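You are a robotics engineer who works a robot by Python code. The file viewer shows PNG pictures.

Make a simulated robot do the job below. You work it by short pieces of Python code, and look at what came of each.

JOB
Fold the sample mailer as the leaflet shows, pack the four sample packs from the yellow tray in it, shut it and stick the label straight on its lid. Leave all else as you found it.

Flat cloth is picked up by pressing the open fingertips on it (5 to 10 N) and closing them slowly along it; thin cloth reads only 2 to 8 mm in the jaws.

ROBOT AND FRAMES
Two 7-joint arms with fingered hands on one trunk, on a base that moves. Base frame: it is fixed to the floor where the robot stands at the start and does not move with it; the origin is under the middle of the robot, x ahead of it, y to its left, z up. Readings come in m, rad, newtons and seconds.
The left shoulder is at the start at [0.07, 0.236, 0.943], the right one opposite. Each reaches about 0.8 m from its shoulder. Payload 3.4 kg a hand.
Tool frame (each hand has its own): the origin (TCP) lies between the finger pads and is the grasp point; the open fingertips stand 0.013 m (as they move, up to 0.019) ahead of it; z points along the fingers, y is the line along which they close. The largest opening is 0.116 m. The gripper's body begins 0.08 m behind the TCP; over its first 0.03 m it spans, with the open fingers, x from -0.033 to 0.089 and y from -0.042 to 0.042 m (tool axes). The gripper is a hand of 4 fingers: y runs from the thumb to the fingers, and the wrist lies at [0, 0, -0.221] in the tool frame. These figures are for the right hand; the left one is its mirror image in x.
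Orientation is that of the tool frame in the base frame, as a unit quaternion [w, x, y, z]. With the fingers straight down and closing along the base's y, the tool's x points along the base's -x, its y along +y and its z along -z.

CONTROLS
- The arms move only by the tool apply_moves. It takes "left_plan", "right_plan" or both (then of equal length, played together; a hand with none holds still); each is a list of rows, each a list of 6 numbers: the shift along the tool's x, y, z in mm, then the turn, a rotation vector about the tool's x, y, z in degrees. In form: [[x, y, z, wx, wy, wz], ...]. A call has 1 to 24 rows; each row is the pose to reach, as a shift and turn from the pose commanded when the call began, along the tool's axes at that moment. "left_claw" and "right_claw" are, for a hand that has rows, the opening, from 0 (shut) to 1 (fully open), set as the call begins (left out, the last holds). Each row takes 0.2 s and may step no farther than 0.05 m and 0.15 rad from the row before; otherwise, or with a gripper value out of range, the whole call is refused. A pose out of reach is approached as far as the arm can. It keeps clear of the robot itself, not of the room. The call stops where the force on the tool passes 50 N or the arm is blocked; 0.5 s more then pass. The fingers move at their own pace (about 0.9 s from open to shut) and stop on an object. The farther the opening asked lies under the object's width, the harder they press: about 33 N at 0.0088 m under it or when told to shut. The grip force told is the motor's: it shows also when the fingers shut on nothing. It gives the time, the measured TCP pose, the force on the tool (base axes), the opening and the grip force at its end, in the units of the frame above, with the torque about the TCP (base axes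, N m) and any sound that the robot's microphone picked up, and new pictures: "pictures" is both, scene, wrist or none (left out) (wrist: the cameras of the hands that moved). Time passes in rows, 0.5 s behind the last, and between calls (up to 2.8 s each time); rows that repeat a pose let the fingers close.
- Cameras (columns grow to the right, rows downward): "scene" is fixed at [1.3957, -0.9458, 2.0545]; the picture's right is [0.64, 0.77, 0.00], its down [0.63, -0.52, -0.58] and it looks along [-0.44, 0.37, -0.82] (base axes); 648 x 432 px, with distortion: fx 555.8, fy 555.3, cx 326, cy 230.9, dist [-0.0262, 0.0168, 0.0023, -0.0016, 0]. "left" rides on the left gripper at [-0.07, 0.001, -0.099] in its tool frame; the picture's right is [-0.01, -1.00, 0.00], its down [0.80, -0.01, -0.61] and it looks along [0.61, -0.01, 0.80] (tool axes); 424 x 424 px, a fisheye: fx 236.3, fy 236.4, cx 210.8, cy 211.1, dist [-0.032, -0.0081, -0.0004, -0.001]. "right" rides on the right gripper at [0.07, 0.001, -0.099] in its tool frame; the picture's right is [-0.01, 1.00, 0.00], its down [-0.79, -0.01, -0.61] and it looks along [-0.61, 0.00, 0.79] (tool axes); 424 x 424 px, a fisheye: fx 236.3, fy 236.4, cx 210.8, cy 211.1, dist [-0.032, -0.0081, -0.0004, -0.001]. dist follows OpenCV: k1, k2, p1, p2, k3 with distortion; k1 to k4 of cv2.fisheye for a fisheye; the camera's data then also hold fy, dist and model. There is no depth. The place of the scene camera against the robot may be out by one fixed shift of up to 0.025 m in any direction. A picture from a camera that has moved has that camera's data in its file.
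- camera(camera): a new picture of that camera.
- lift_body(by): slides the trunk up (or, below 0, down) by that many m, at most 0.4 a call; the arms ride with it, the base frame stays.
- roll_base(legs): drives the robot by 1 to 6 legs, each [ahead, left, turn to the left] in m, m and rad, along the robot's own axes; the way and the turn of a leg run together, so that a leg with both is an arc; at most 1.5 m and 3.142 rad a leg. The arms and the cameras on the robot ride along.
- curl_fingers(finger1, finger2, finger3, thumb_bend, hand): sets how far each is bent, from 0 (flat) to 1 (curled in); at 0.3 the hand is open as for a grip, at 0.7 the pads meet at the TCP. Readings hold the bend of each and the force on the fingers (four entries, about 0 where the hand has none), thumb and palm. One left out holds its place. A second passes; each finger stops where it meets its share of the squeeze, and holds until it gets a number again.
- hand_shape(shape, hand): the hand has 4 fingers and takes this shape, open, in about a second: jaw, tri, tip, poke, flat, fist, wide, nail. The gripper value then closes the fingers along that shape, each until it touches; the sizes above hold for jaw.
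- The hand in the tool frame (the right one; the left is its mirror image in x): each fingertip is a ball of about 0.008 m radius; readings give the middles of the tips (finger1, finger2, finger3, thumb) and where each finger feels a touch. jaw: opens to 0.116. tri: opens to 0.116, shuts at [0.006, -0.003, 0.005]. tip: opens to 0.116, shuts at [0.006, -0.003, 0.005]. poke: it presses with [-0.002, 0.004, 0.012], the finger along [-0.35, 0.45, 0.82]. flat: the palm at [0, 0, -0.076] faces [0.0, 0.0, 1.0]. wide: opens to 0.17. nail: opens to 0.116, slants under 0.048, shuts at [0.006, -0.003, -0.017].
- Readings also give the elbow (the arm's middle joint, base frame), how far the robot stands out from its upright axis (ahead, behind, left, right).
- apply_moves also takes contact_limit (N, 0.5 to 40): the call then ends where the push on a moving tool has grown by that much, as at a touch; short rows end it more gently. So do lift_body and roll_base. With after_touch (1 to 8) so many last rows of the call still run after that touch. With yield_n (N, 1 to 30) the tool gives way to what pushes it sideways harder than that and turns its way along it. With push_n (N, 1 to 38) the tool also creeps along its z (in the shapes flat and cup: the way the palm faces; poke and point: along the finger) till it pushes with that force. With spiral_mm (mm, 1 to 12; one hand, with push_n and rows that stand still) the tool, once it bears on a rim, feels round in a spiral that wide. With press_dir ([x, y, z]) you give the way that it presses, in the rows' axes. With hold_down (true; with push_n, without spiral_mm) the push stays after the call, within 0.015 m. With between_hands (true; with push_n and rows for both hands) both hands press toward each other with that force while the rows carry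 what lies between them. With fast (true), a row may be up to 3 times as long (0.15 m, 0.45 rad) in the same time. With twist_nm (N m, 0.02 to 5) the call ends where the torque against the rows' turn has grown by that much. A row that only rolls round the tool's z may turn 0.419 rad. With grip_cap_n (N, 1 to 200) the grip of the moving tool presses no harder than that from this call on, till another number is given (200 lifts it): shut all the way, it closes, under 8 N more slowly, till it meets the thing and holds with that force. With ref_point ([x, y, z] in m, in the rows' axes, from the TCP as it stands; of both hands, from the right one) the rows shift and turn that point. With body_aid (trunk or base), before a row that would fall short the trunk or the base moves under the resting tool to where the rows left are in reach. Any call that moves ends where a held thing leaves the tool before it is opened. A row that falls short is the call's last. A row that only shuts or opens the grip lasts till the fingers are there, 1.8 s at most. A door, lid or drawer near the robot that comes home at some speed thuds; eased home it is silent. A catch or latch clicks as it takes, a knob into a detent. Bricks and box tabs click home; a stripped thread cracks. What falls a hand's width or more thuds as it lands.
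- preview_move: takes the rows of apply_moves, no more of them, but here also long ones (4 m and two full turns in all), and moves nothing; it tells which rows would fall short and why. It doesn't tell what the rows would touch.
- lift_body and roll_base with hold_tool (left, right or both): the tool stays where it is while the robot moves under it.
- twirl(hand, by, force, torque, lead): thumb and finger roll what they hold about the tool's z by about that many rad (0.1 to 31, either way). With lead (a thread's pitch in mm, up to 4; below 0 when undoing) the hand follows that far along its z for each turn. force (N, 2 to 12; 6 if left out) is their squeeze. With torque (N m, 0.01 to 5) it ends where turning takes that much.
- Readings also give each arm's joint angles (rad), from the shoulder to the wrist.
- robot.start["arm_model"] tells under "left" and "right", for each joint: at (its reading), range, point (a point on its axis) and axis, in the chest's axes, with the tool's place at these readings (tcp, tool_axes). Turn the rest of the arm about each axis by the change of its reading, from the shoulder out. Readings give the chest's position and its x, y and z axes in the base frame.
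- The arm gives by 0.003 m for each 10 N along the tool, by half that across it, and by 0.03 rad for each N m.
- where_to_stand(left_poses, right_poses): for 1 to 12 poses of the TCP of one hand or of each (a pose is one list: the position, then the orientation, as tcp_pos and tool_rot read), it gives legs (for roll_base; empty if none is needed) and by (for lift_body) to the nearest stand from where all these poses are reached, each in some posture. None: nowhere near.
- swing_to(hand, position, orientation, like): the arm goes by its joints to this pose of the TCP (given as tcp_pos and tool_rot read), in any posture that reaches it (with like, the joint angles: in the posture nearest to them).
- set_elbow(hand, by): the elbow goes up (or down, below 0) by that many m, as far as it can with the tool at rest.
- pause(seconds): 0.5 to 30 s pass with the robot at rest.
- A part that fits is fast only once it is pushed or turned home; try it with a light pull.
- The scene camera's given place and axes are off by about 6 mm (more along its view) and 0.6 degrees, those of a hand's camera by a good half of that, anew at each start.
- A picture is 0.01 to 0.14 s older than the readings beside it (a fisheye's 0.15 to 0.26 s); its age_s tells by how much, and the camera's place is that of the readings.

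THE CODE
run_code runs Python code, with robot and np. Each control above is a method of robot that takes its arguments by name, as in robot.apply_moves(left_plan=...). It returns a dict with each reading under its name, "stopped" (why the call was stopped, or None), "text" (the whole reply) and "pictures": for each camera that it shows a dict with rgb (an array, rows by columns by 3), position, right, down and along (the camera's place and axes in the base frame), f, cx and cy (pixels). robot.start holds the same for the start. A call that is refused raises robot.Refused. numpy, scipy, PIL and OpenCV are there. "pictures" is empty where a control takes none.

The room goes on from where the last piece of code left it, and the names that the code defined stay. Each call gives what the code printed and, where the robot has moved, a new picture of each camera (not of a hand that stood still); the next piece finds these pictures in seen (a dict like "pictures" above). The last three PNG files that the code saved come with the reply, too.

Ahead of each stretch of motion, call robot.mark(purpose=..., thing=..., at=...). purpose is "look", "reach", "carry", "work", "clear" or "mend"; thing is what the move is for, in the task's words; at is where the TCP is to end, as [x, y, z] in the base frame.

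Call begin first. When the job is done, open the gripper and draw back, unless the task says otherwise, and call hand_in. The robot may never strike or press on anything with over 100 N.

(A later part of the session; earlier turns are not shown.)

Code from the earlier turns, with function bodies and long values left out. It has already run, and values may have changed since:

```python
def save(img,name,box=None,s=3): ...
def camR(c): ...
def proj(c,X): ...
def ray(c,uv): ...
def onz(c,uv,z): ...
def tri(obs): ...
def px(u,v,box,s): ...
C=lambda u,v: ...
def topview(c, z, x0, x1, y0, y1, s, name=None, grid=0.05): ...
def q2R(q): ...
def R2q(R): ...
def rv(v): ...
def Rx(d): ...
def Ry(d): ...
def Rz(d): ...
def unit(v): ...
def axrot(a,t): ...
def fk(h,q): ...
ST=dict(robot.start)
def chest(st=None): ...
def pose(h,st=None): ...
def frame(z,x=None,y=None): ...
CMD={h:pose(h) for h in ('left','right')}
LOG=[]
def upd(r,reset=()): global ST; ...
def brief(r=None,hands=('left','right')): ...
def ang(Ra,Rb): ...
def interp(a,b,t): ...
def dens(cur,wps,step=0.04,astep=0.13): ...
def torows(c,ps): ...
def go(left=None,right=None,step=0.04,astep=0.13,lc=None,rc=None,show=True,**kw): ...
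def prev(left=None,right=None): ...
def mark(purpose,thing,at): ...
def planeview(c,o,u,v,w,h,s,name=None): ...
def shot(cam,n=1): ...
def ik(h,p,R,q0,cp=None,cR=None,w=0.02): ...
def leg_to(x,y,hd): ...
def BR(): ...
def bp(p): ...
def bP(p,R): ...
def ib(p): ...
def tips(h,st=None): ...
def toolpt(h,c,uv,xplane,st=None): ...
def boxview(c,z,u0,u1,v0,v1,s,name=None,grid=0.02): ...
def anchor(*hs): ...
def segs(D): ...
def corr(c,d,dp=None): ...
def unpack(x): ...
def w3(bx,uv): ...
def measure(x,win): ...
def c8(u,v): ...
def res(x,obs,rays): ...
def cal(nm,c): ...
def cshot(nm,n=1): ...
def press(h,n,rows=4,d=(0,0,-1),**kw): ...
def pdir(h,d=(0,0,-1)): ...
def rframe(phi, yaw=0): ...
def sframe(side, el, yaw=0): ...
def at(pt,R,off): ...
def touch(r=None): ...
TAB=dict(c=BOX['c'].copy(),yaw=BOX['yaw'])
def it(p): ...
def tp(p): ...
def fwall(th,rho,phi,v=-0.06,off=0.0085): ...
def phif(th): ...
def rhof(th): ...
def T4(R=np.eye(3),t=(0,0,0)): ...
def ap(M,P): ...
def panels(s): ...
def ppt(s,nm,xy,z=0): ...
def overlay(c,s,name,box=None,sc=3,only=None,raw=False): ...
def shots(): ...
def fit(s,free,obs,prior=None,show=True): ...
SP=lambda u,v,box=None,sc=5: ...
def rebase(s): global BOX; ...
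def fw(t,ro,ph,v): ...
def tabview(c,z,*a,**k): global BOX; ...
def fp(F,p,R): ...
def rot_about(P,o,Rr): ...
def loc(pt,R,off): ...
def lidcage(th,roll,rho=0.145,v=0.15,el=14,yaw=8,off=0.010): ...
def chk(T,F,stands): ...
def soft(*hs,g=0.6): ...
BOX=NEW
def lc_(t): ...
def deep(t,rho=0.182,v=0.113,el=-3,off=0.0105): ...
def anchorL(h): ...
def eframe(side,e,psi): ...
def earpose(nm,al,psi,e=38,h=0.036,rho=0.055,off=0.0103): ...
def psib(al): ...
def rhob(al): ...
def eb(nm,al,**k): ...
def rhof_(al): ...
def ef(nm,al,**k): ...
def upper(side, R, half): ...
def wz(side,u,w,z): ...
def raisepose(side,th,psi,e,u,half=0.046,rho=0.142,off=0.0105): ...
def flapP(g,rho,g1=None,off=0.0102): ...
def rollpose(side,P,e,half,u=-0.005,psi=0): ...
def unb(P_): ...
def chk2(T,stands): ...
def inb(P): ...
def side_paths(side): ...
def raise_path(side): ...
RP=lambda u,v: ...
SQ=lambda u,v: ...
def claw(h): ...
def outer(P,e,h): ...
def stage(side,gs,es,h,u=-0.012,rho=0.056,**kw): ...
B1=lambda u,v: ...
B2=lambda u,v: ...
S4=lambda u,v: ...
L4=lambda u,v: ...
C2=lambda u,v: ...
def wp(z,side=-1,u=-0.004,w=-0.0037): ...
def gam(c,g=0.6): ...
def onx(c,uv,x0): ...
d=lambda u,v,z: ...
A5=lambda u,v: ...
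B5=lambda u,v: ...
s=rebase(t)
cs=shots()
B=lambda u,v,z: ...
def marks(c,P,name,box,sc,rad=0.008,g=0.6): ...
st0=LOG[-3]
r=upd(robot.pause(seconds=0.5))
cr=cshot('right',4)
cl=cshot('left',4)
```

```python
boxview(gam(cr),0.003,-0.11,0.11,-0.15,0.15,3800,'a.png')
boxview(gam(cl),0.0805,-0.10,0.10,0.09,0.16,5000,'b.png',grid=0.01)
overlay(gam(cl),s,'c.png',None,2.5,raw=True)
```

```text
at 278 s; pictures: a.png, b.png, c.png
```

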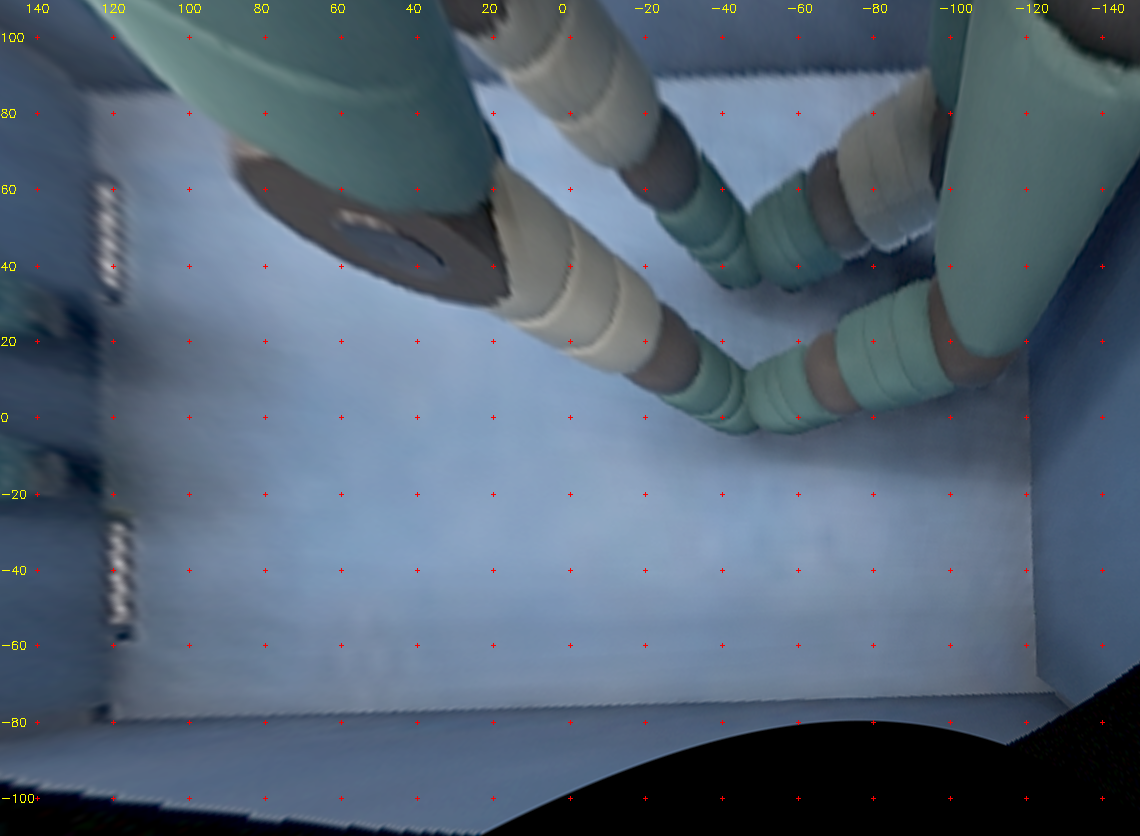

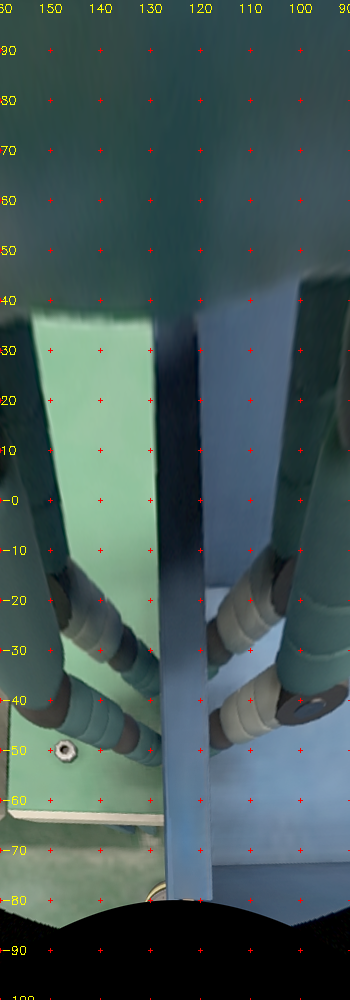

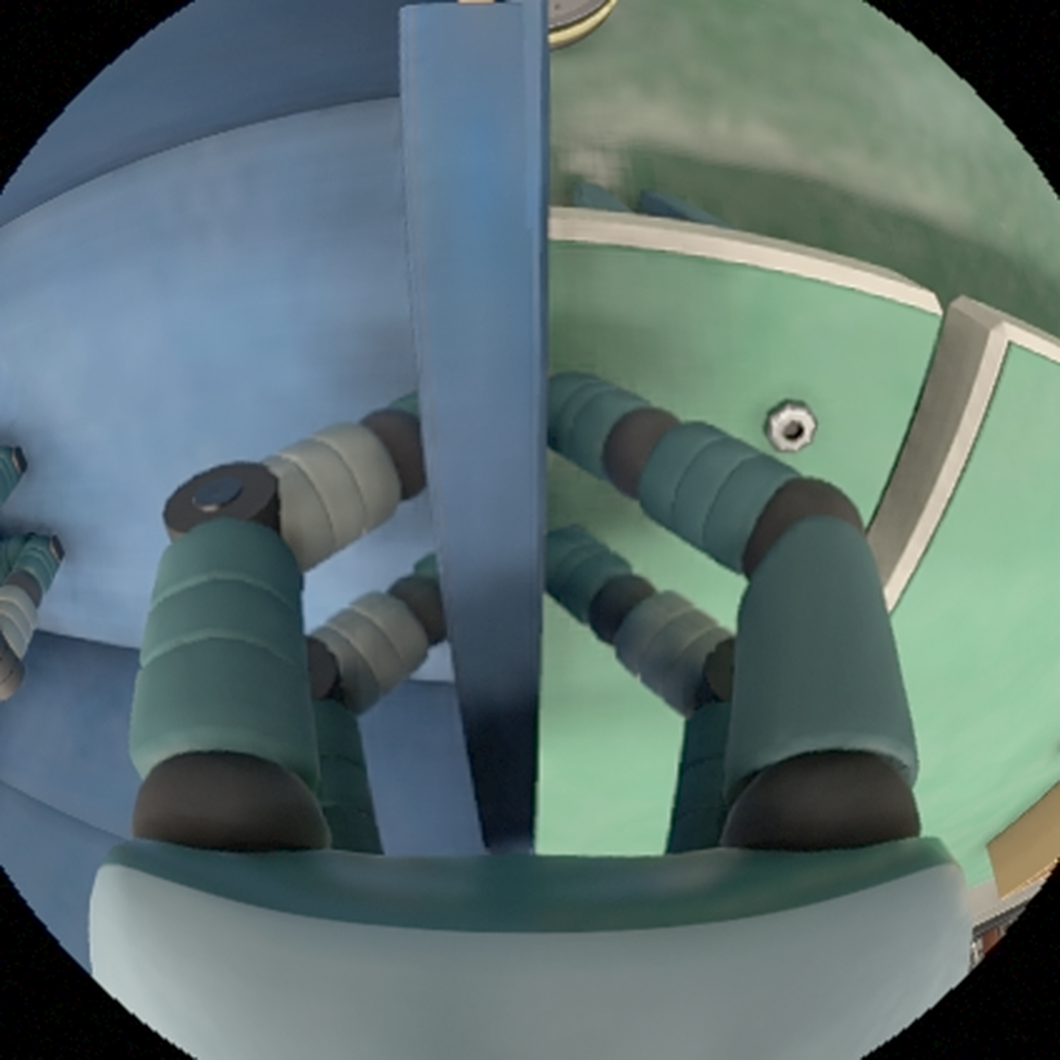

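```python
s.update(u=0.004,v=-0.0012,yaw=1.3); s=rebase(s); s.update(pL=85,iL=95)
anchor('left')
R0=CMD['left'][1]; R=BR()@eframe(1,88,0)
cw=0.026/0.17
mark('work','left inner flap of the mailer',B(0,0.143,0.086))
p0=ib(CMD['left'][0]); print(p0)
r=go(left=[CMD['left'],CMD['left'],(B(0,0.125,0.06),R),(B(0,0.127,0.092),R),(B(0,0.136,0.102),R),(B(0,0.1425,0.101),R)],lc=cw,grip_cap_n=200,step=0.025)
print(np.array([ib(t) for t in tips('left')]).round(4))
```

```text
[-0.0017  0.1267  0.0215]
t=281.2 stopped=None
  left [0.6011 0.1529 0.9049] z [-0.005 -0.042 -0.999] x [ 0.999 -0.054 -0.003] F [0.4, 0.5, -0.2] w 0.0266 g 0.0 ff [0.1, 0.0, 0.0, 0.0, 0.1, 0.0] err [ 0.1 -2.4  2.4]
  > left joints allow a turn about the tool's z of: [2.443, -3.665]
[[-0.0189  0.1187  0.1004]
 [ 0.0191  0.1189  0.1008]
 [ 0.0194  0.1615  0.0979]
 [-0.0174  0.1608  0.0986]]
at 281 s; pictures: scene, left
```

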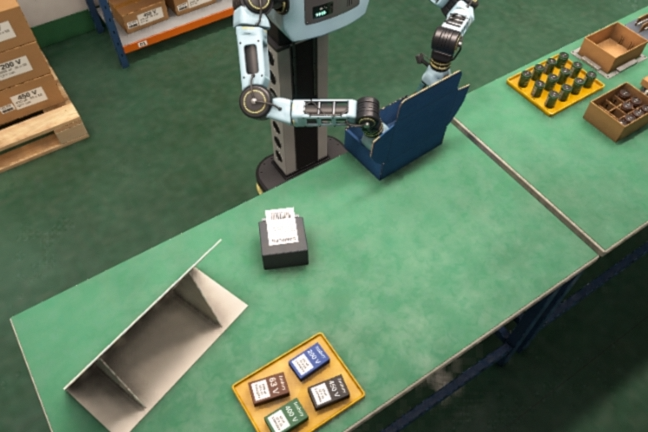

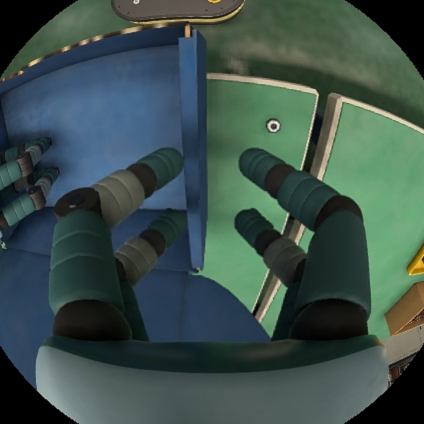

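```python
cr=cshot('right',4); cl=cshot('left',4)
boxview(gam(cr),0.003,-0.11,0.11,0.05,0.15,3800,'a.png')
boxview(gam(cl),0.0815,-0.10,0.10,0.09,0.16,5000,'b.png',grid=0.01)
```

```text
at 281 s; pictures: a.png, b.png
```

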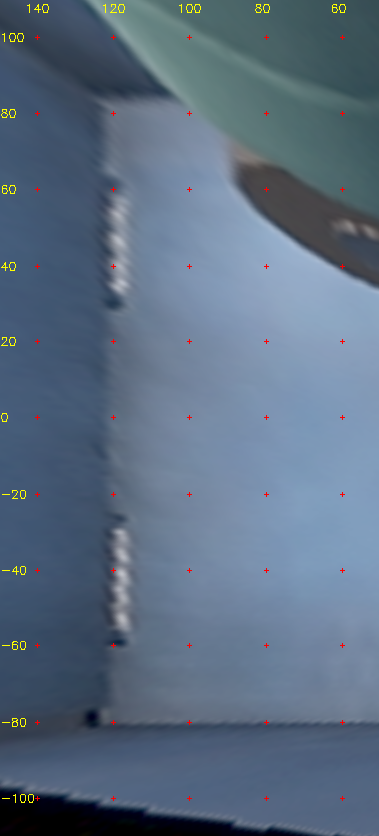

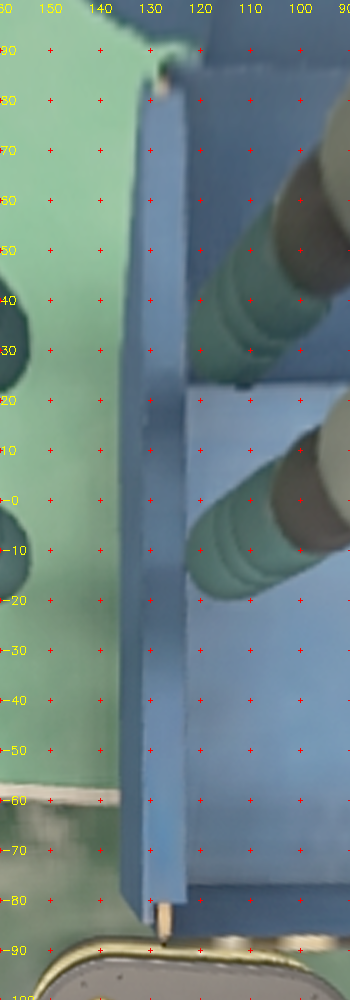

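```python
mark('work','left inner flap of the mailer',B(0,0.145,0.082))
r=go(left=[(B(0,0.147,0.096),R),(B(0,0.1465,0.091),R),(B(0,0.1445,0.080),R)],step=0.004,contact_limit=25)
print(np.array([ib(t) for t in tips('left')]).round(4)); touch()
```

```text
t=283.2 stopped=None
  left [0.6004 0.1544 0.8915] z [-0.003 -0.052 -0.999] x [ 0.999 -0.054 -0.001] F [0.6, 0.5, 15.6] w 0.0262 g 0.0 ff [8.4, 6.9, 0.0, 0.0, 0.0, 0.0] err [-0.7 -2.9 10. ]
  > left joints allow a turn about the tool's z of: [2.443, -3.665]
  > heard: click, click
[[-0.019   0.1223  0.0866]
 [ 0.0188  0.1218  0.0869]
 [ 0.0186  0.1629  0.0844]
 [-0.0182  0.1622  0.0849]]
['left_touch: [[-0.0188, 0.017, 0.0114], [0.0188, 0.0188, 0.0111], -, -]', 'right_touch: [-, -, [-0.017, 0.001, 0.0054], [0.019, 0.0023, 0.0071]]']
at 283 s; pictures: scene, left
```

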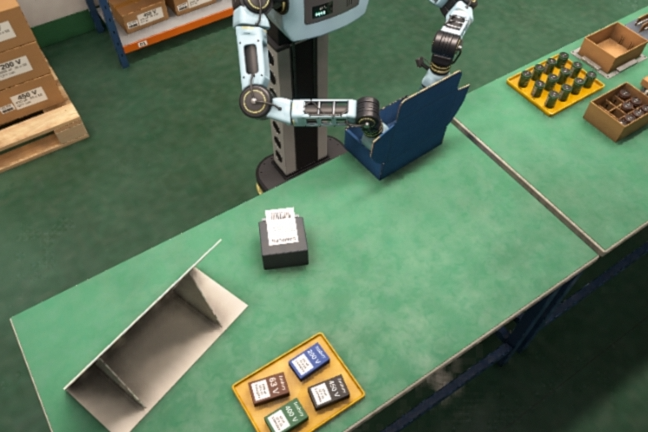

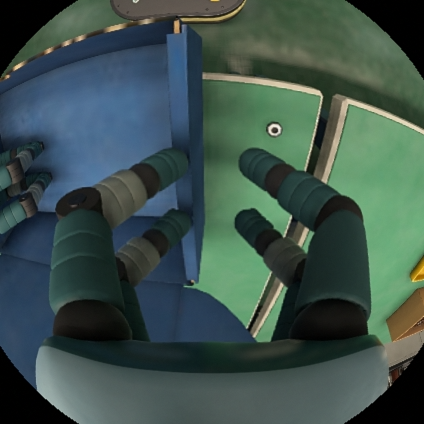

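```python
s.update(pL=90,iL=90)
print(ST['text'])
for h in ['right']:
    m=robot.start['arm_model'][h]; print(m)
cc=cshot('scene',6)
tabview(cc,0.02,0.2,0.52,-0.78,-0.40,3000,'a.png')
save(cc['rgb'],'b.png',(220,320,380,432),7)
```

```text
time: 283.2
left_tcp_pos: [0.6004, 0.1544, 0.8915]
left_tool_rot: [0.026, 0.999, -0.027, -0.001]
left_contact_force: [0.6, 0.5, 15.6]
left_torque: [-0.28, 0.08, 0.0]
left_gripper_width: 0.0262
left_grasp_force: 0.0
left_shape: wide
left_bend: [0.63, 0.63, 0.61, 0.61]
left_finger forces: [8.4, 6.9, 0.0, 0.0, 0.0, 0.0]
left_fingertips: [[-0.0184, 0.019, 0.0044], [0.0194, 0.0195, 0.0041], [0.0191, -0.0217, 0.0045], [-0.0177, -0.0209, 0.004]]
left_touch: [[-0.0188, 0.017, 0.0114], [0.0188, 0.0188, 0.0111], -, -]
left_joint angles: [0.789, 0.737, -0.927, 1.951, 1.098, -1.772, -0.545]
left_elbow: [0.4381, 0.411, 1.0567]
right_tcp_pos: [0.6032, -0.0446, 0.8121]
right_tool_rot: [0.008, 0.023, 0.984, 0.176]
right_contact_force: [3.6, 4.1, 24.6]
right_still pressing with: 25
right_torque: [0.01, 0.13, -0.06]
right_gripper_width: 0.0036
right_grasp_force: 4.9
right_shape: jaw
right_bend: [0.68, 0.69, 0.74, 0.77]
right_finger forces: [0.0, 0.0, 10.2, 0.1, 13.7, 2.0]
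right_fingertips: [[0.0193, 0.0116, 0.0055], [-0.019, 0.0087, 0.0032], [-0.018, -0.0016, -0.0002], [0.0183, 0.0007, 0.0]]
right_touch: [-, -, [-0.017, 0.001, 0.0054], [0.019, 0.0023, 0.0071]]
right_joint angles: [0.705, 0.464, -1.005, 1.625, 1.056, -1.398, -0.742]
right_elbow: [0.3705, -0.322, 1.0088]
left joints allow a turn about the tool's z of: [2.443, -3.665]
trunk travel left (down, up): [-0.701, 0.239]
robot x, y, heading: [0.1587, 0.0387, -0.104]
stands out: [0.502, 0.263, 0.478, 0.411]
chest position: [0.1587, 0.0382, 1.1939]
chest axes: [[0.9944, -0.1058, 0.0013], [0.1058, 0.9944, -0.0008], [-0.0012, 0.0009, 1.0]]
heard: click, click
{'at': [2.12284, 0.94161, -1.505, 1.72159, 1.99962, -2.01114, -0.68312], 'range': [[-1.15192, 2.96706], [-0.40143, 2.56563], [-2.56563, 2.56563], [0.03491, 2.51327], [-2.86234, 2.86234], [-2.00713, 2.00713], [-3.00197, 3.00197]], 'point': [[0.0673, -0.1688, 0.0003], [0.0673, -0.2357, 0.0004], [0.1084, -0.302, 0.0258], [0.2228, -0.44, 0.0991], [0.295, -0.3922, 0.1516], [0.4123, -0.2472, 0.24], [0.4126, -0.2473, 0.185]], 'axis': [[0.0, -1.0, 0.0004], [0.5269, -0.0003, -0.8499], [0.5002, -0.8084, 0.3104], [-0.5709, -0.0384, 0.8201], [0.5685, 0.7022, 0.4287], [0.7761, -0.6307, 0.0038], [0.0046, -0.0003, -1.0]], 'slides': [False, False, False, False, False, False, False], 'tcp': [0.4133, -0.2473, 0.0186], 'tool_axes': [[-1.0, -0.0008, -0.0046], [-0.0008, 1.0, -0.0003], [0.0046, -0.0003, -1.0]]}
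at 284 s; pictures: a.png, b.png
```

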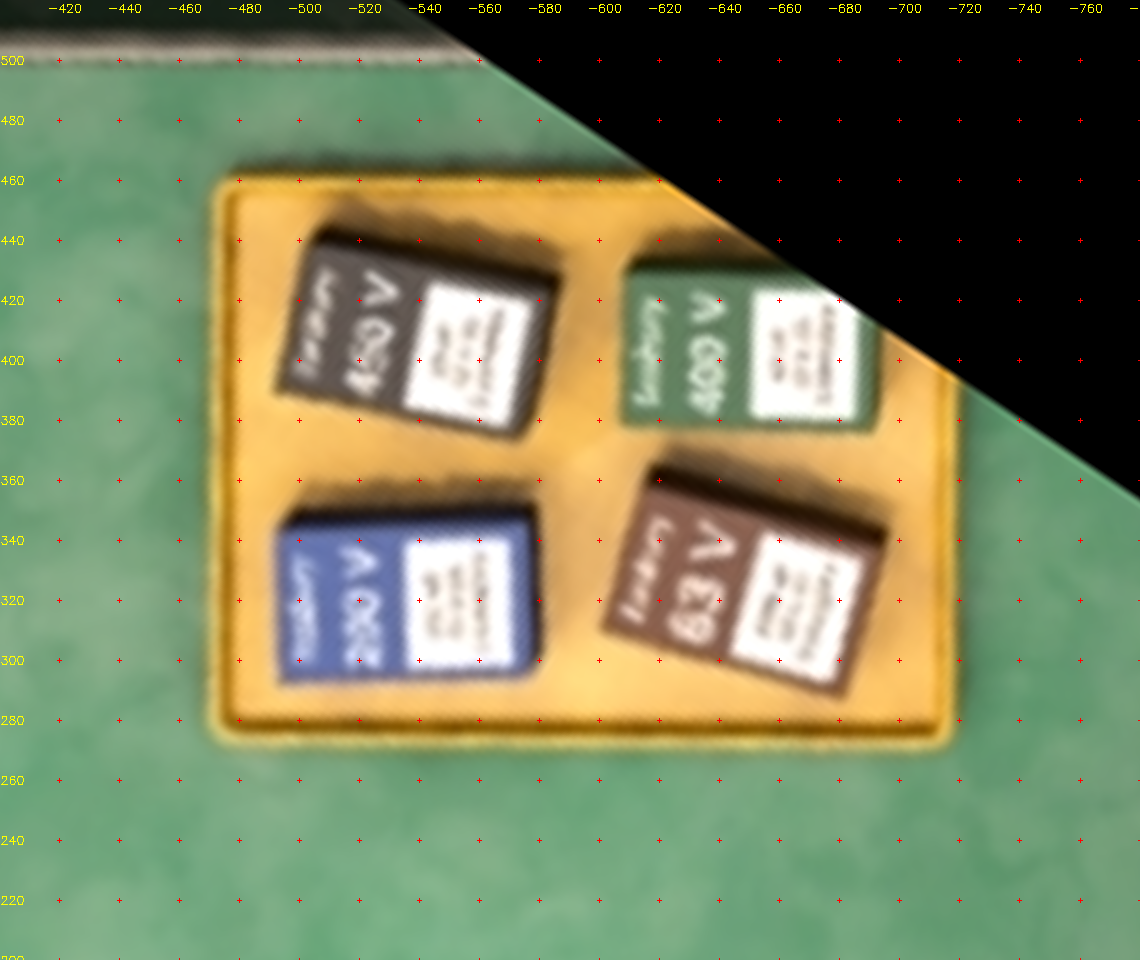

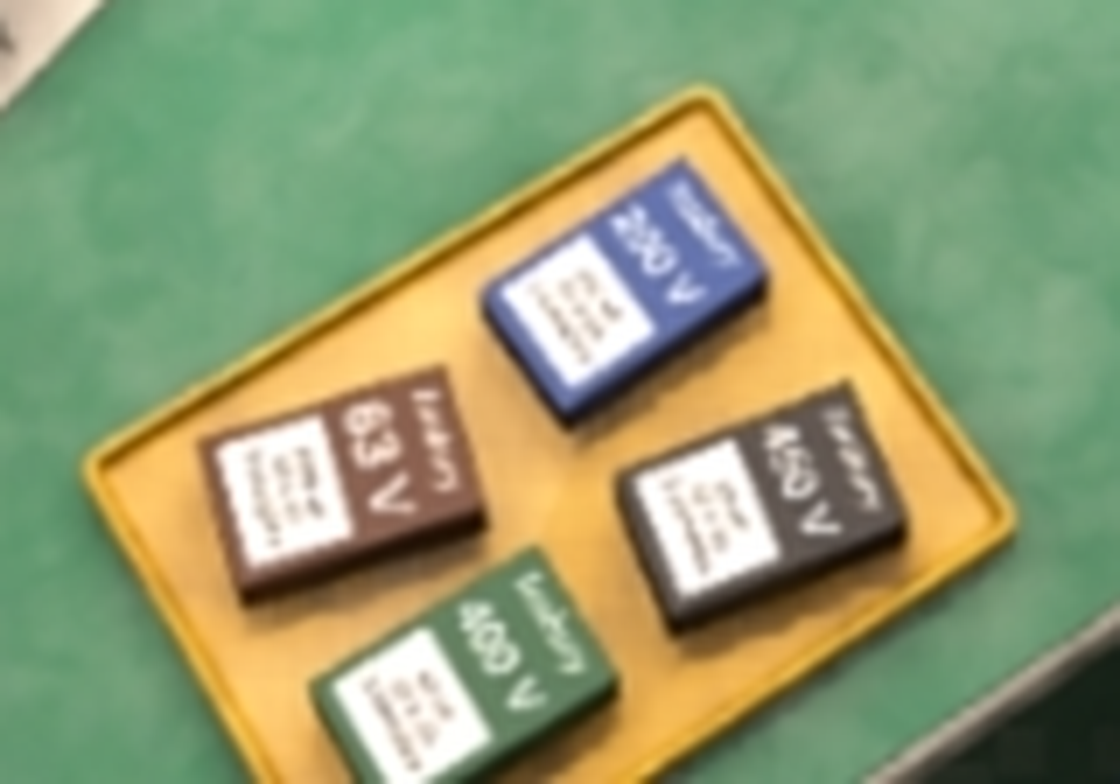

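```python
P=robot.start['pictures']; print(P.keys())
save(gam(P['right'])['rgb'],'a.png',None,2.5)
save(gam(P['left'])['rgb'],'b.png',None,2.5)
save(gam(cc)['rgb'],'c.png',None,2)
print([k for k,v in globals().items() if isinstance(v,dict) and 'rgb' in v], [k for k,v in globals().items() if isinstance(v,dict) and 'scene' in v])
```

```text
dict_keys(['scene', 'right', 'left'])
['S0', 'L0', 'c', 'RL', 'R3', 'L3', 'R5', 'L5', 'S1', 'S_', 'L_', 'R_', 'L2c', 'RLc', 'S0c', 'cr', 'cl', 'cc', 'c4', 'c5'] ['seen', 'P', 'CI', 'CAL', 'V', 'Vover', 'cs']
at 284 s; pictures: a.png, b.png, c.png
```

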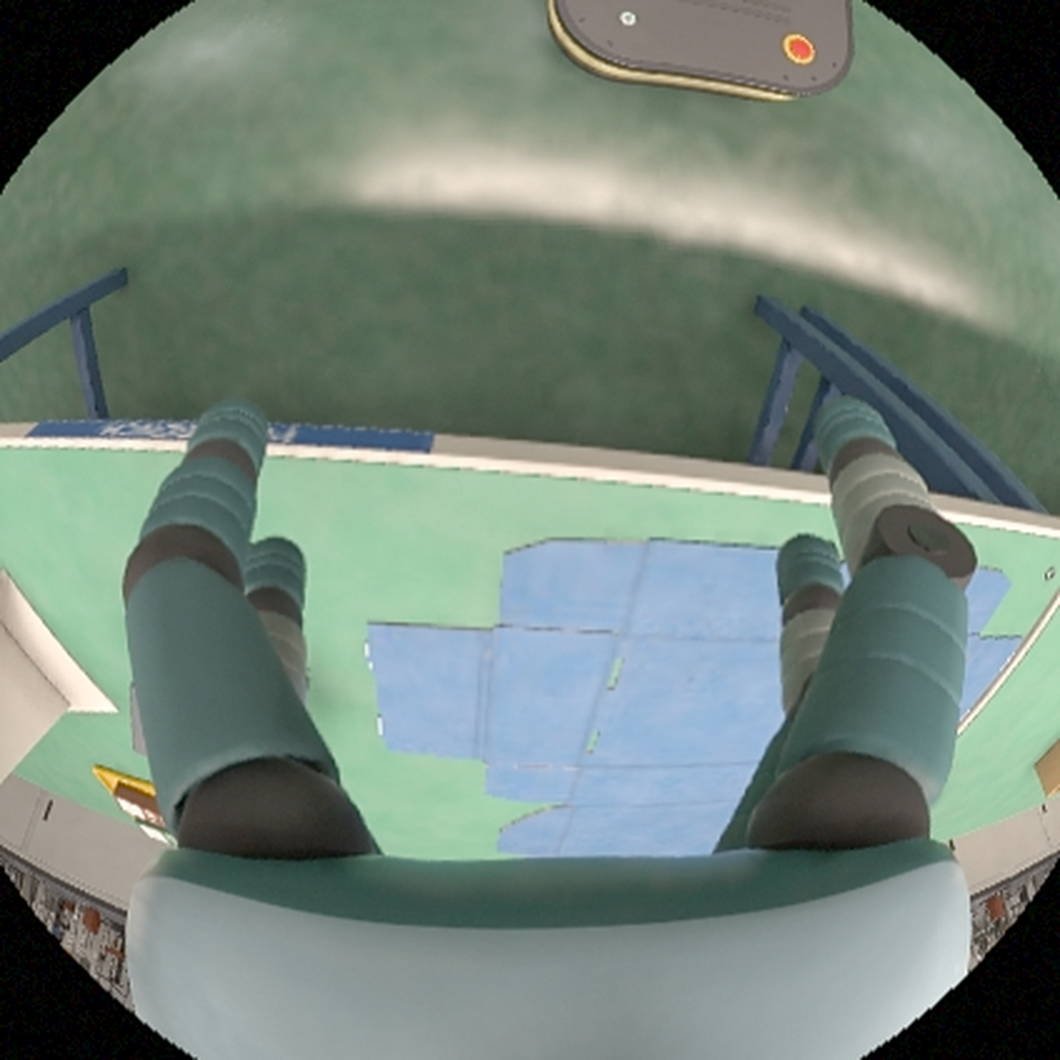

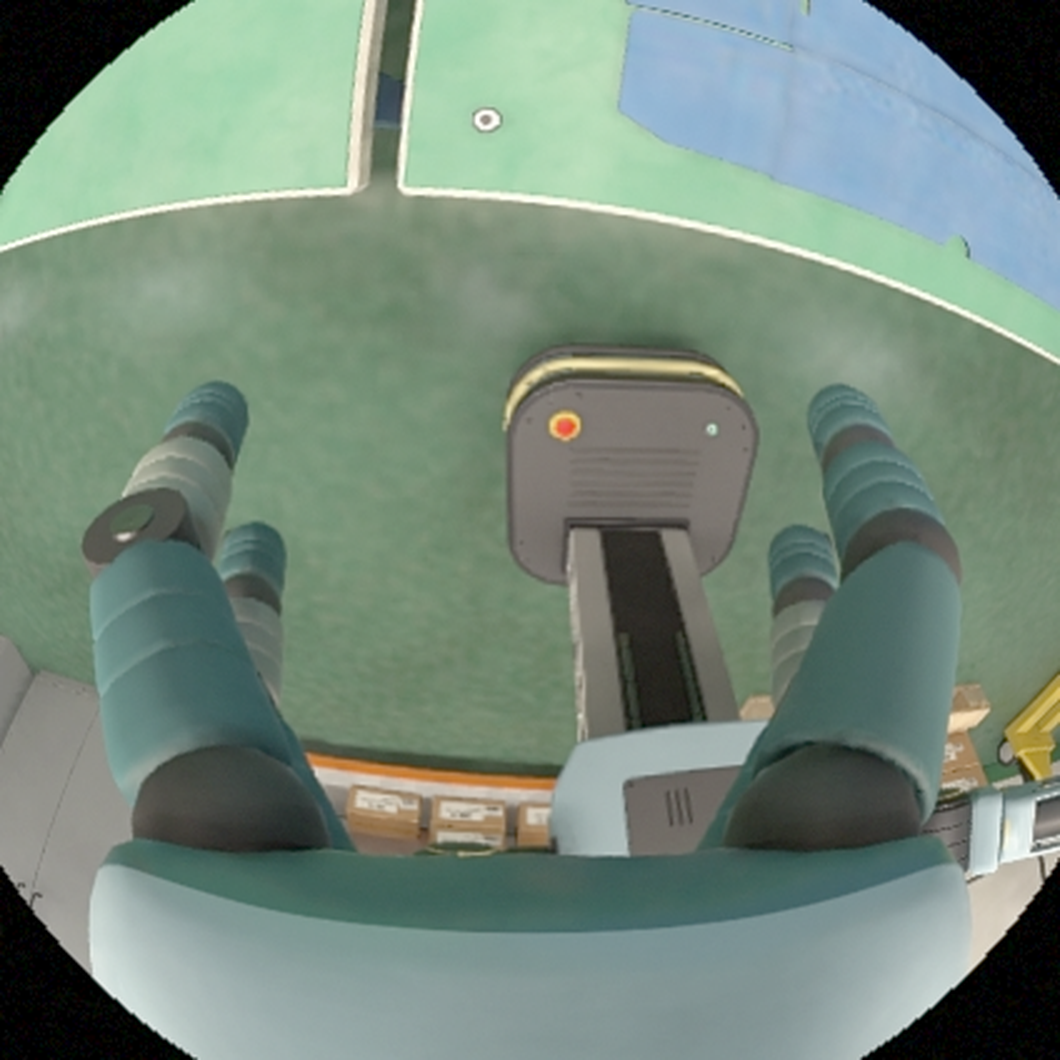

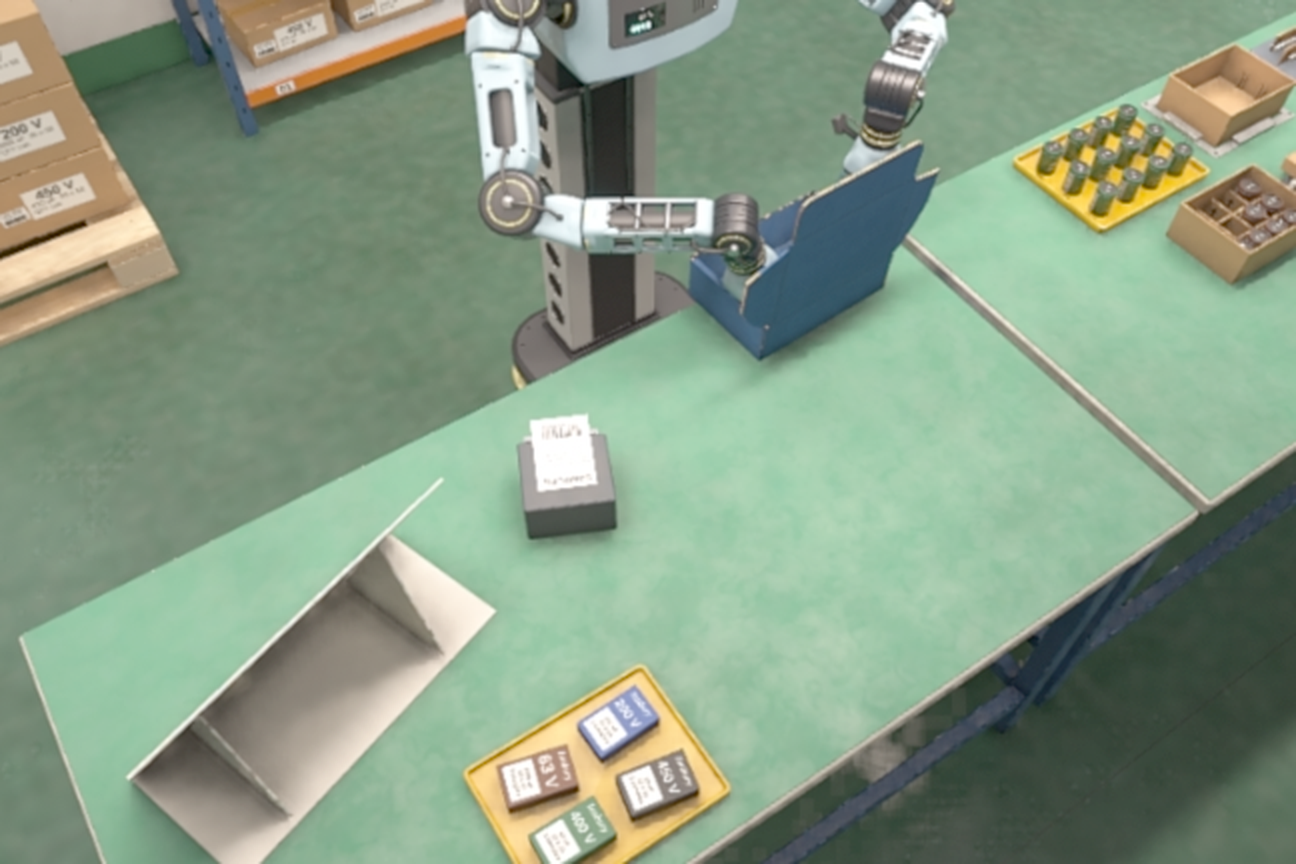

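```python
x0,y0,h0=ST['robot x, y, heading']
def inrob(p): return Rz(-np.degrees(h0))@(np.array(p)-[x0,y0,0])
def sym(a,b):
    f=lambda z: inrob(onz(cc,C2(*a),z))[1]+inrob(onz(cc,C2(*b),z))[1]
    from scipy.optimize import brentq
    z=brentq(f,-0.3,1.6); print(inrob(onz(cc,C2(*a),z)).round(3),inrob(onz(cc,C2(*b),z)).round(3))
sym((572,350),(655,312)); sym((588,82),(722,28))
Ls=cal('left',P['left'])
for z in (0.2,0.25,0.3): print(z,[onz(Ls,px(u,v,(0,0),2.5),z).round(3) for u,v in [(570,527),(690,527),(630,378),(508,470),(760,440),(565,425)]])
for nm,uv in [('plate',(495,612)),('foot',(442,481)),('tray1',(641,666)),('tray2',(731,790)),('tray3',(466,774))]: print(nm,it(onz(cc,C2(*uv),0.8015+0.003)).round(3))
for z in (0.2,0.26,0.3): print(z,it(onz(cc,C2(385,535),0.8015+z)).round(3),it(onz(cc,C2(130,777),0.8015+z)).round(3))
print(it([x0,y0,0]), it(BOX['c']), BOX['yaw']-TAB['yaw'])
print(robot.start['chest position'], robot.start['stands out'])
save(gam(cc)['rgb'],'a.png',(40,220,270,432),5)
save(gam(cc)['rgb'],'b.png',(245,195,325,280),12)
```

```text
[-0.062 -0.105  0.26 ] [-0.056  0.105  0.26 ]
[ 0.098 -0.125  1.039] [0.095 0.125 1.039]
0.2 [array([-0.104,  0.102,  0.2  ]), array([-0.103, -0.134,  0.2  ]), array([0.204, 0.016, 0.2  ]), array([0.023, 0.217, 0.2  ]), array([ 0.096, -0.237,  0.2  ]), array([0.114, 0.12 , 0.2  ])]
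0.25 [array([-0.066,  0.106,  0.25 ]), array([-0.064, -0.116,  0.25 ]), array([0.225, 0.025, 0.25 ]), array([0.054, 0.215, 0.25 ]), array([ 0.124, -0.214,  0.25 ]), array([0.14 , 0.123, 0.25 ])]
0.3 [array([-0.027,  0.111,  0.3  ]), array([-0.026, -0.099,  0.3  ]), array([0.247, 0.034, 0.3  ]), array([0.086, 0.213, 0.3  ]), array([ 0.151, -0.19 ,  0.3  ]), array([0.167, 0.126, 0.3  ])]
plate [ 0.105 -0.582  0.003]
foot [-0.112 -0.544  0.003]
tray1 [ 0.27  -0.469  0.003]
tray2 [ 0.457 -0.469  0.003]
tray3 [ 0.27  -0.713  0.003]
0.2 [ 0.053 -0.67   0.2  ] [ 0.166 -1.     0.2  ]
0.26 [ 0.093 -0.676  0.26 ] [ 0.199 -0.989  0.26 ]
0.3 [ 0.12  -0.681  0.3  ] [ 0.221 -0.981  0.3  ]
[-0.5732  0.0584 -0.8015] [-0.138   0.0759  0.    ] 2.672132432107187
[0.003, -0.0005, 0.9432] [0.608, 0.263, 0.407, 0.507]
at 284 s; pictures: a.png, b.png
```

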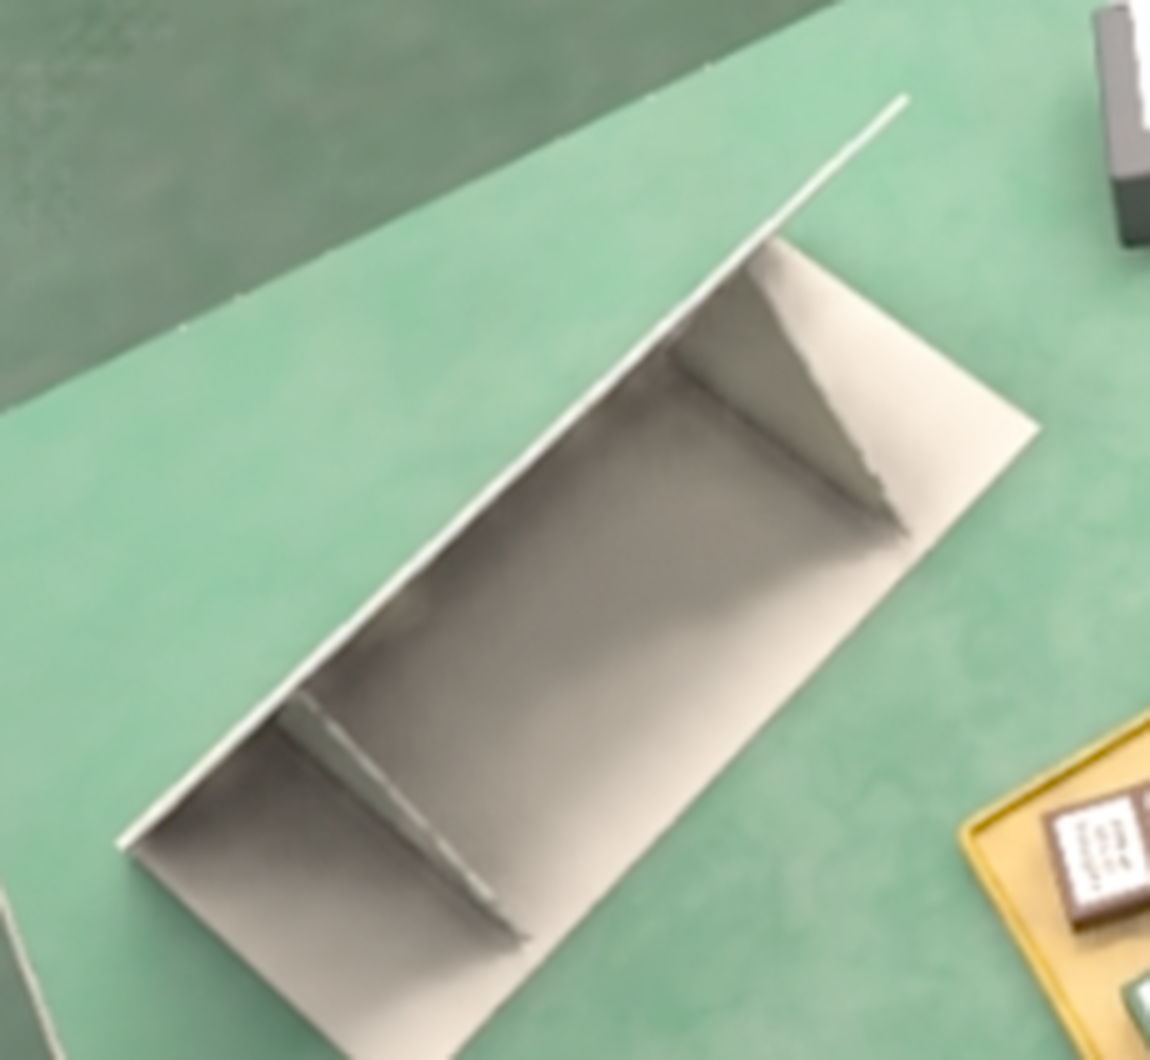

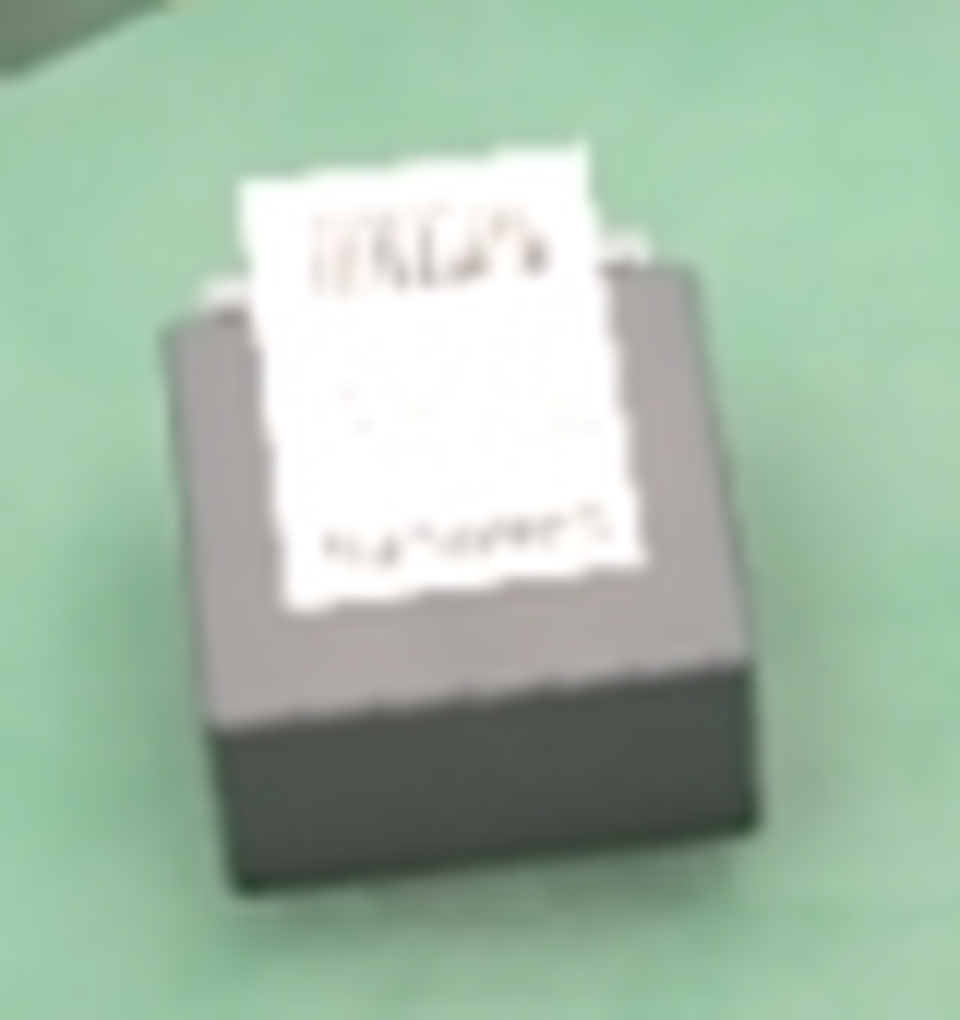

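```python
Rs=cal('right',P['right'])
for nm,uv in [('foot end L',(757,298)),('foot end L2',(770,296)),('foot L far',(980,495)),('post L',(790,345)),('foot R',(126,272)),('foot R far',(0,350))]:
    print(nm,it(onz(Rs,px(*uv,(0,0),2.5),0.02)).round(3))
TR=lambda: Rz(TAB['yaw'])
packs={'blue':(0.322,-0.536,1.5),'black':(0.410,-0.540,-12),'brown':(0.327,-0.649,-16),'green':(0.406,-0.650,0)}
def stand(u,v,psi,z): 
    c=tp([u,v,0]); c[2]=z; return c,Rz(TAB['yaw']+psi)
corner=tp([0.07,-0.60,0.27])
def segd(p,a,b):
    t=np.clip((p-a)@(b-a)/((b-a)@(b-a)),0,1); return np.linalg.norm(p-a-t*(b-a))
for st_ in [(-0.21,-0.16,20,1.20),(-0.21,-0.16,20,1.25),(-0.21,-0.18,20,1.25),(-0.24,-0.19,30,1.25),(-0.19,-0.13,10,1.20)]:
    c_,R_=stand(*st_); out=[]
    for k,(u,v,yw) in packs.items():
        for dy in (0,-90):
            R=TR()@Rz(yw+dy)@eframe(-1,90,0); p=tp([u,v,0.022])
            q,e,a,m,pts=ik('right',p,R,ST['right_joint angles'],c_,R_)
            out.append('%s%d:e%.0f m%.2f d%.2f'%(k,dy,e*1000,m,min(segd(corner,pts[1],pts[3]),segd(corner,pts[3],pts[5]))))
    print(st_,' | '.join(out))
```

```text
foot end L [-0.149  0.237 -0.781]
foot end L2 [-0.159  0.262 -0.781]
foot L far [ 0.199  1.073 -0.781]
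post L [-0.069  0.33  -0.781]
foot R [-0.157 -1.026 -0.781]
foot R far [-0.02  -1.543 -0.781]
(-0.21, -0.16, 20, 1.2) blue0:e0 m0.87 d0.09 | blue-90:e0 m0.86 d0.08 | black0:e0 m0.66 d0.08 | black-90:e0 m0.63 d0.08 | brown0:e0 m0.88 d0.09 | brown-90:e0 m0.87 d0.08 | green0:e0 m0.39 d0.11 | green-90:e0 m0.39 d0.11
(-0.21, -0.16, 20, 1.25) blue0:e0 m0.92 d0.10 | blue-90:e0 m0.87 d0.09 | black0:e0 m0.73 d0.11 | black-90:e0 m0.70 d0.11 | brown0:e0 m0.91 d0.09 | brown-90:e0 m0.87 d0.09 | green0:e10 m0.25 d0.15 | green-90:e10 m0.25 d0.15
(-0.21, -0.18, 20, 1.25) blue0:e0 m0.91 d0.10 | blue-90:e0 m0.86 d0.09 | black0:e0 m0.73 d0.10 | black-90:e0 m0.70 d0.10 | brown0:e0 m0.92 d0.10 | brown-90:e0 m0.88 d0.09 | green0:e2 m0.22 d0.14 | green-90:e2 m0.21 d0.14
(-0.24, -0.19, 30, 1.25) blue0:e0 m0.97 d0.14 | blue-90:e0 m0.97 d0.14 | black0:e0 m0.79 d0.12 | black-90:e0 m0.75 d0.11 | brown0:e0 m0.83 d0.14 | brown-90:e0 m0.83 d0.14 | green0:e7 m0.10 d0.17 | green-90:e7 m0.10 d0.17
(-0.19, -0.13, 10, 1.2) blue0:e0 m0.70 d0.05 | blue-90:e0 m0.67 d0.04 | black0:e0 m0.63 d0.10 | black-90:e0 m0.60 d0.10 | brown0:e0 m0.69 d0.04 | brown-90:e0 m0.66 d0.04 | green0:e21 m0.00 d0.17 | green-90:e20 m0.00 d0.17
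at 284 s; pictures: none, as the robot has not moved
```

```python
anchorL('left'); anchorL('right')
RL_=BR()@eframe(1,83,0); RR_=BR()@eframe(-1,89.9,0)
pl=ib(CMD['left'][0]); pr=ib(CMD['right'][0]); print(pl,pr)
mark('reach','folded mailer',B(0,0.1255,0.06))
L=[(B(0,0.142,0.103),CMD['left'][1]),(B(0,0.128,0.102),RL_),(B(0,0.126,0.08),RL_),(B(0,0.1255,0.06),RL_)]
Rr=[(B(0.012,-0.055,0.03),CMD['right'][1]),(B(0.005,-0.05,0.07),BR()@eframe(-1,73,0)),(B(-0.005,-0.065,0.115),BR()@eframe(-1,78,0)),(B(-0.015,-0.11,0.15),BR()@eframe(-1,84,0))]
r=go(left=L,right=Rr,step=0.03)
print(np.array([ib(t) for t in tips('left')]).round(4))
```

```text
[-0.0007  0.1414  0.085 ] [ 0.0116 -0.0584  0.0027]
t=284.8 stopped=stopped in row 3 (right hand): the held thing left the tool; the commanded pose is now the measured one
  left [0.6018 0.1516 0.9011] z [-0.004 -0.054 -0.999] x [ 0.998 -0.056 -0.   ] F [0.3, 0.1, 0.4] w 0.0266 g 0.0 ff [0.1, 0.1, 0.1, 0.1, 0.1, 0.0] err [0. 0. 0.]
  right [ 0.6019 -0.0434  0.834 ] z [ 0.018  0.329 -0.944] x [-0.999  0.051 -0.002] F [1.3, -0.3, -0.4] w 0.0022 g 0.1 ff [0.0, 0.0, 0.1, 0.1, 0.1, 0.0] err [0. 0. 0.]
  > left joints allow a turn about the tool's z of: [2.443, -3.665]
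  > right joints allow a turn about the tool's z of: [4.189, -2.443]
  > stopped in row 3 (right hand): the held thing left the tool; the commanded pose is now the measured one
[[-0.018   0.1179  0.0964]
 [ 0.0198  0.1173  0.0959]
 [ 0.0202  0.1602  0.0939]
 [-0.0166  0.1595  0.0945]]
at 285 s; pictures: scene, right, left
```

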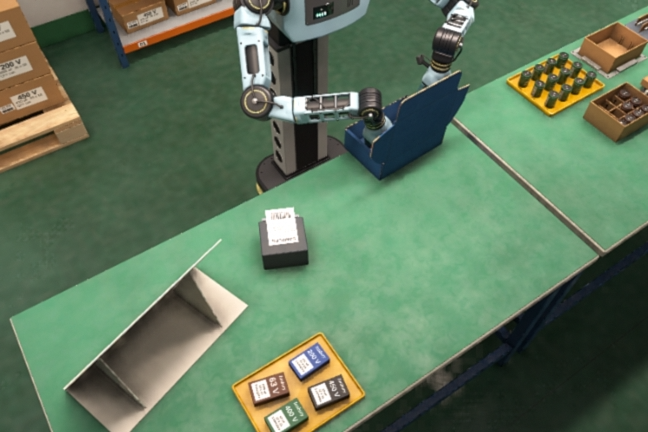

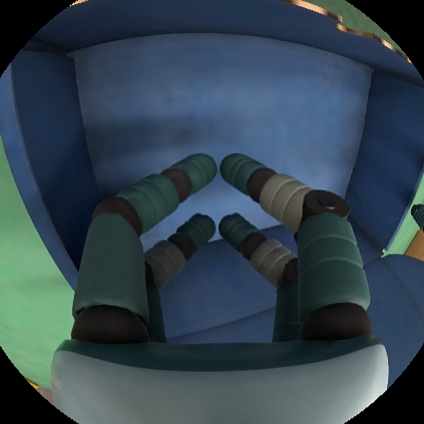

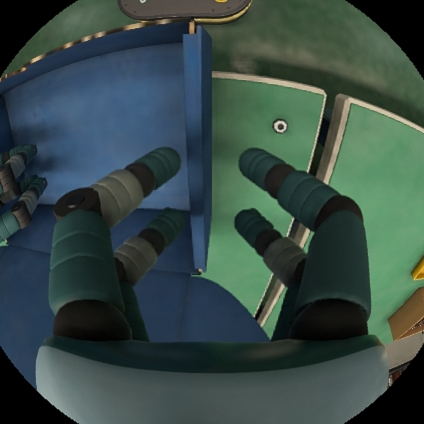

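```python
L=[(B(0,0.127,0.102),RL_),(B(0,0.126,0.08),RL_),(B(0,0.1255,0.06),RL_)]
Rr=[(B(0.005,-0.05,0.07),BR()@eframe(-1,73,0)),(B(-0.005,-0.06,0.115),BR()@eframe(-1,78,0)),(B(-0.015,-0.10,0.15),BR()@eframe(-1,84,0))]
r=go(left=L,right=Rr,step=0.03)
print(np.array([ib(t) for t in tips('left')]).round(4))
cl=cshot('left',2)
boxview(gam(cl),0.0805,-0.10,0.10,0.09,0.16,5000,'b.png',grid=0.01)
```

```text
t=287.3 stopped=None
  left [0.599  0.1381 0.861 ] z [-0.013 -0.115 -0.993] x [ 0.998 -0.054 -0.007] F [0.8, 0.3, 0.7] w 0.0265 g 0.1 ff [0.0, 0.0, 0.1, 0.1, 0.0, 0.0] err [-1.1 -0.3 -0.5]
  right [ 0.5744 -0.0862  0.9508] z [ 0.005  0.106 -0.994] x [-0.999  0.052  0.001] F [0.1, -0.4, -0.8] w 0.0024 g 0.0 ff [0.0, 0.0, 0.0, 0.1, 0.0, 0.0] err [ 1.2 -0.2 -0.7]
  > left joints allow a turn about the tool's z of: [2.443, -3.84]
  > right joints allow a turn about the tool's z of: [3.491, -2.618]
[[-0.02    0.1041  0.0578]
 [ 0.0178  0.1035  0.0571]
 [ 0.018   0.1462  0.0524]
 [-0.0188  0.1455  0.0532]]
at 287 s; pictures: scene, right, left, b.png
```

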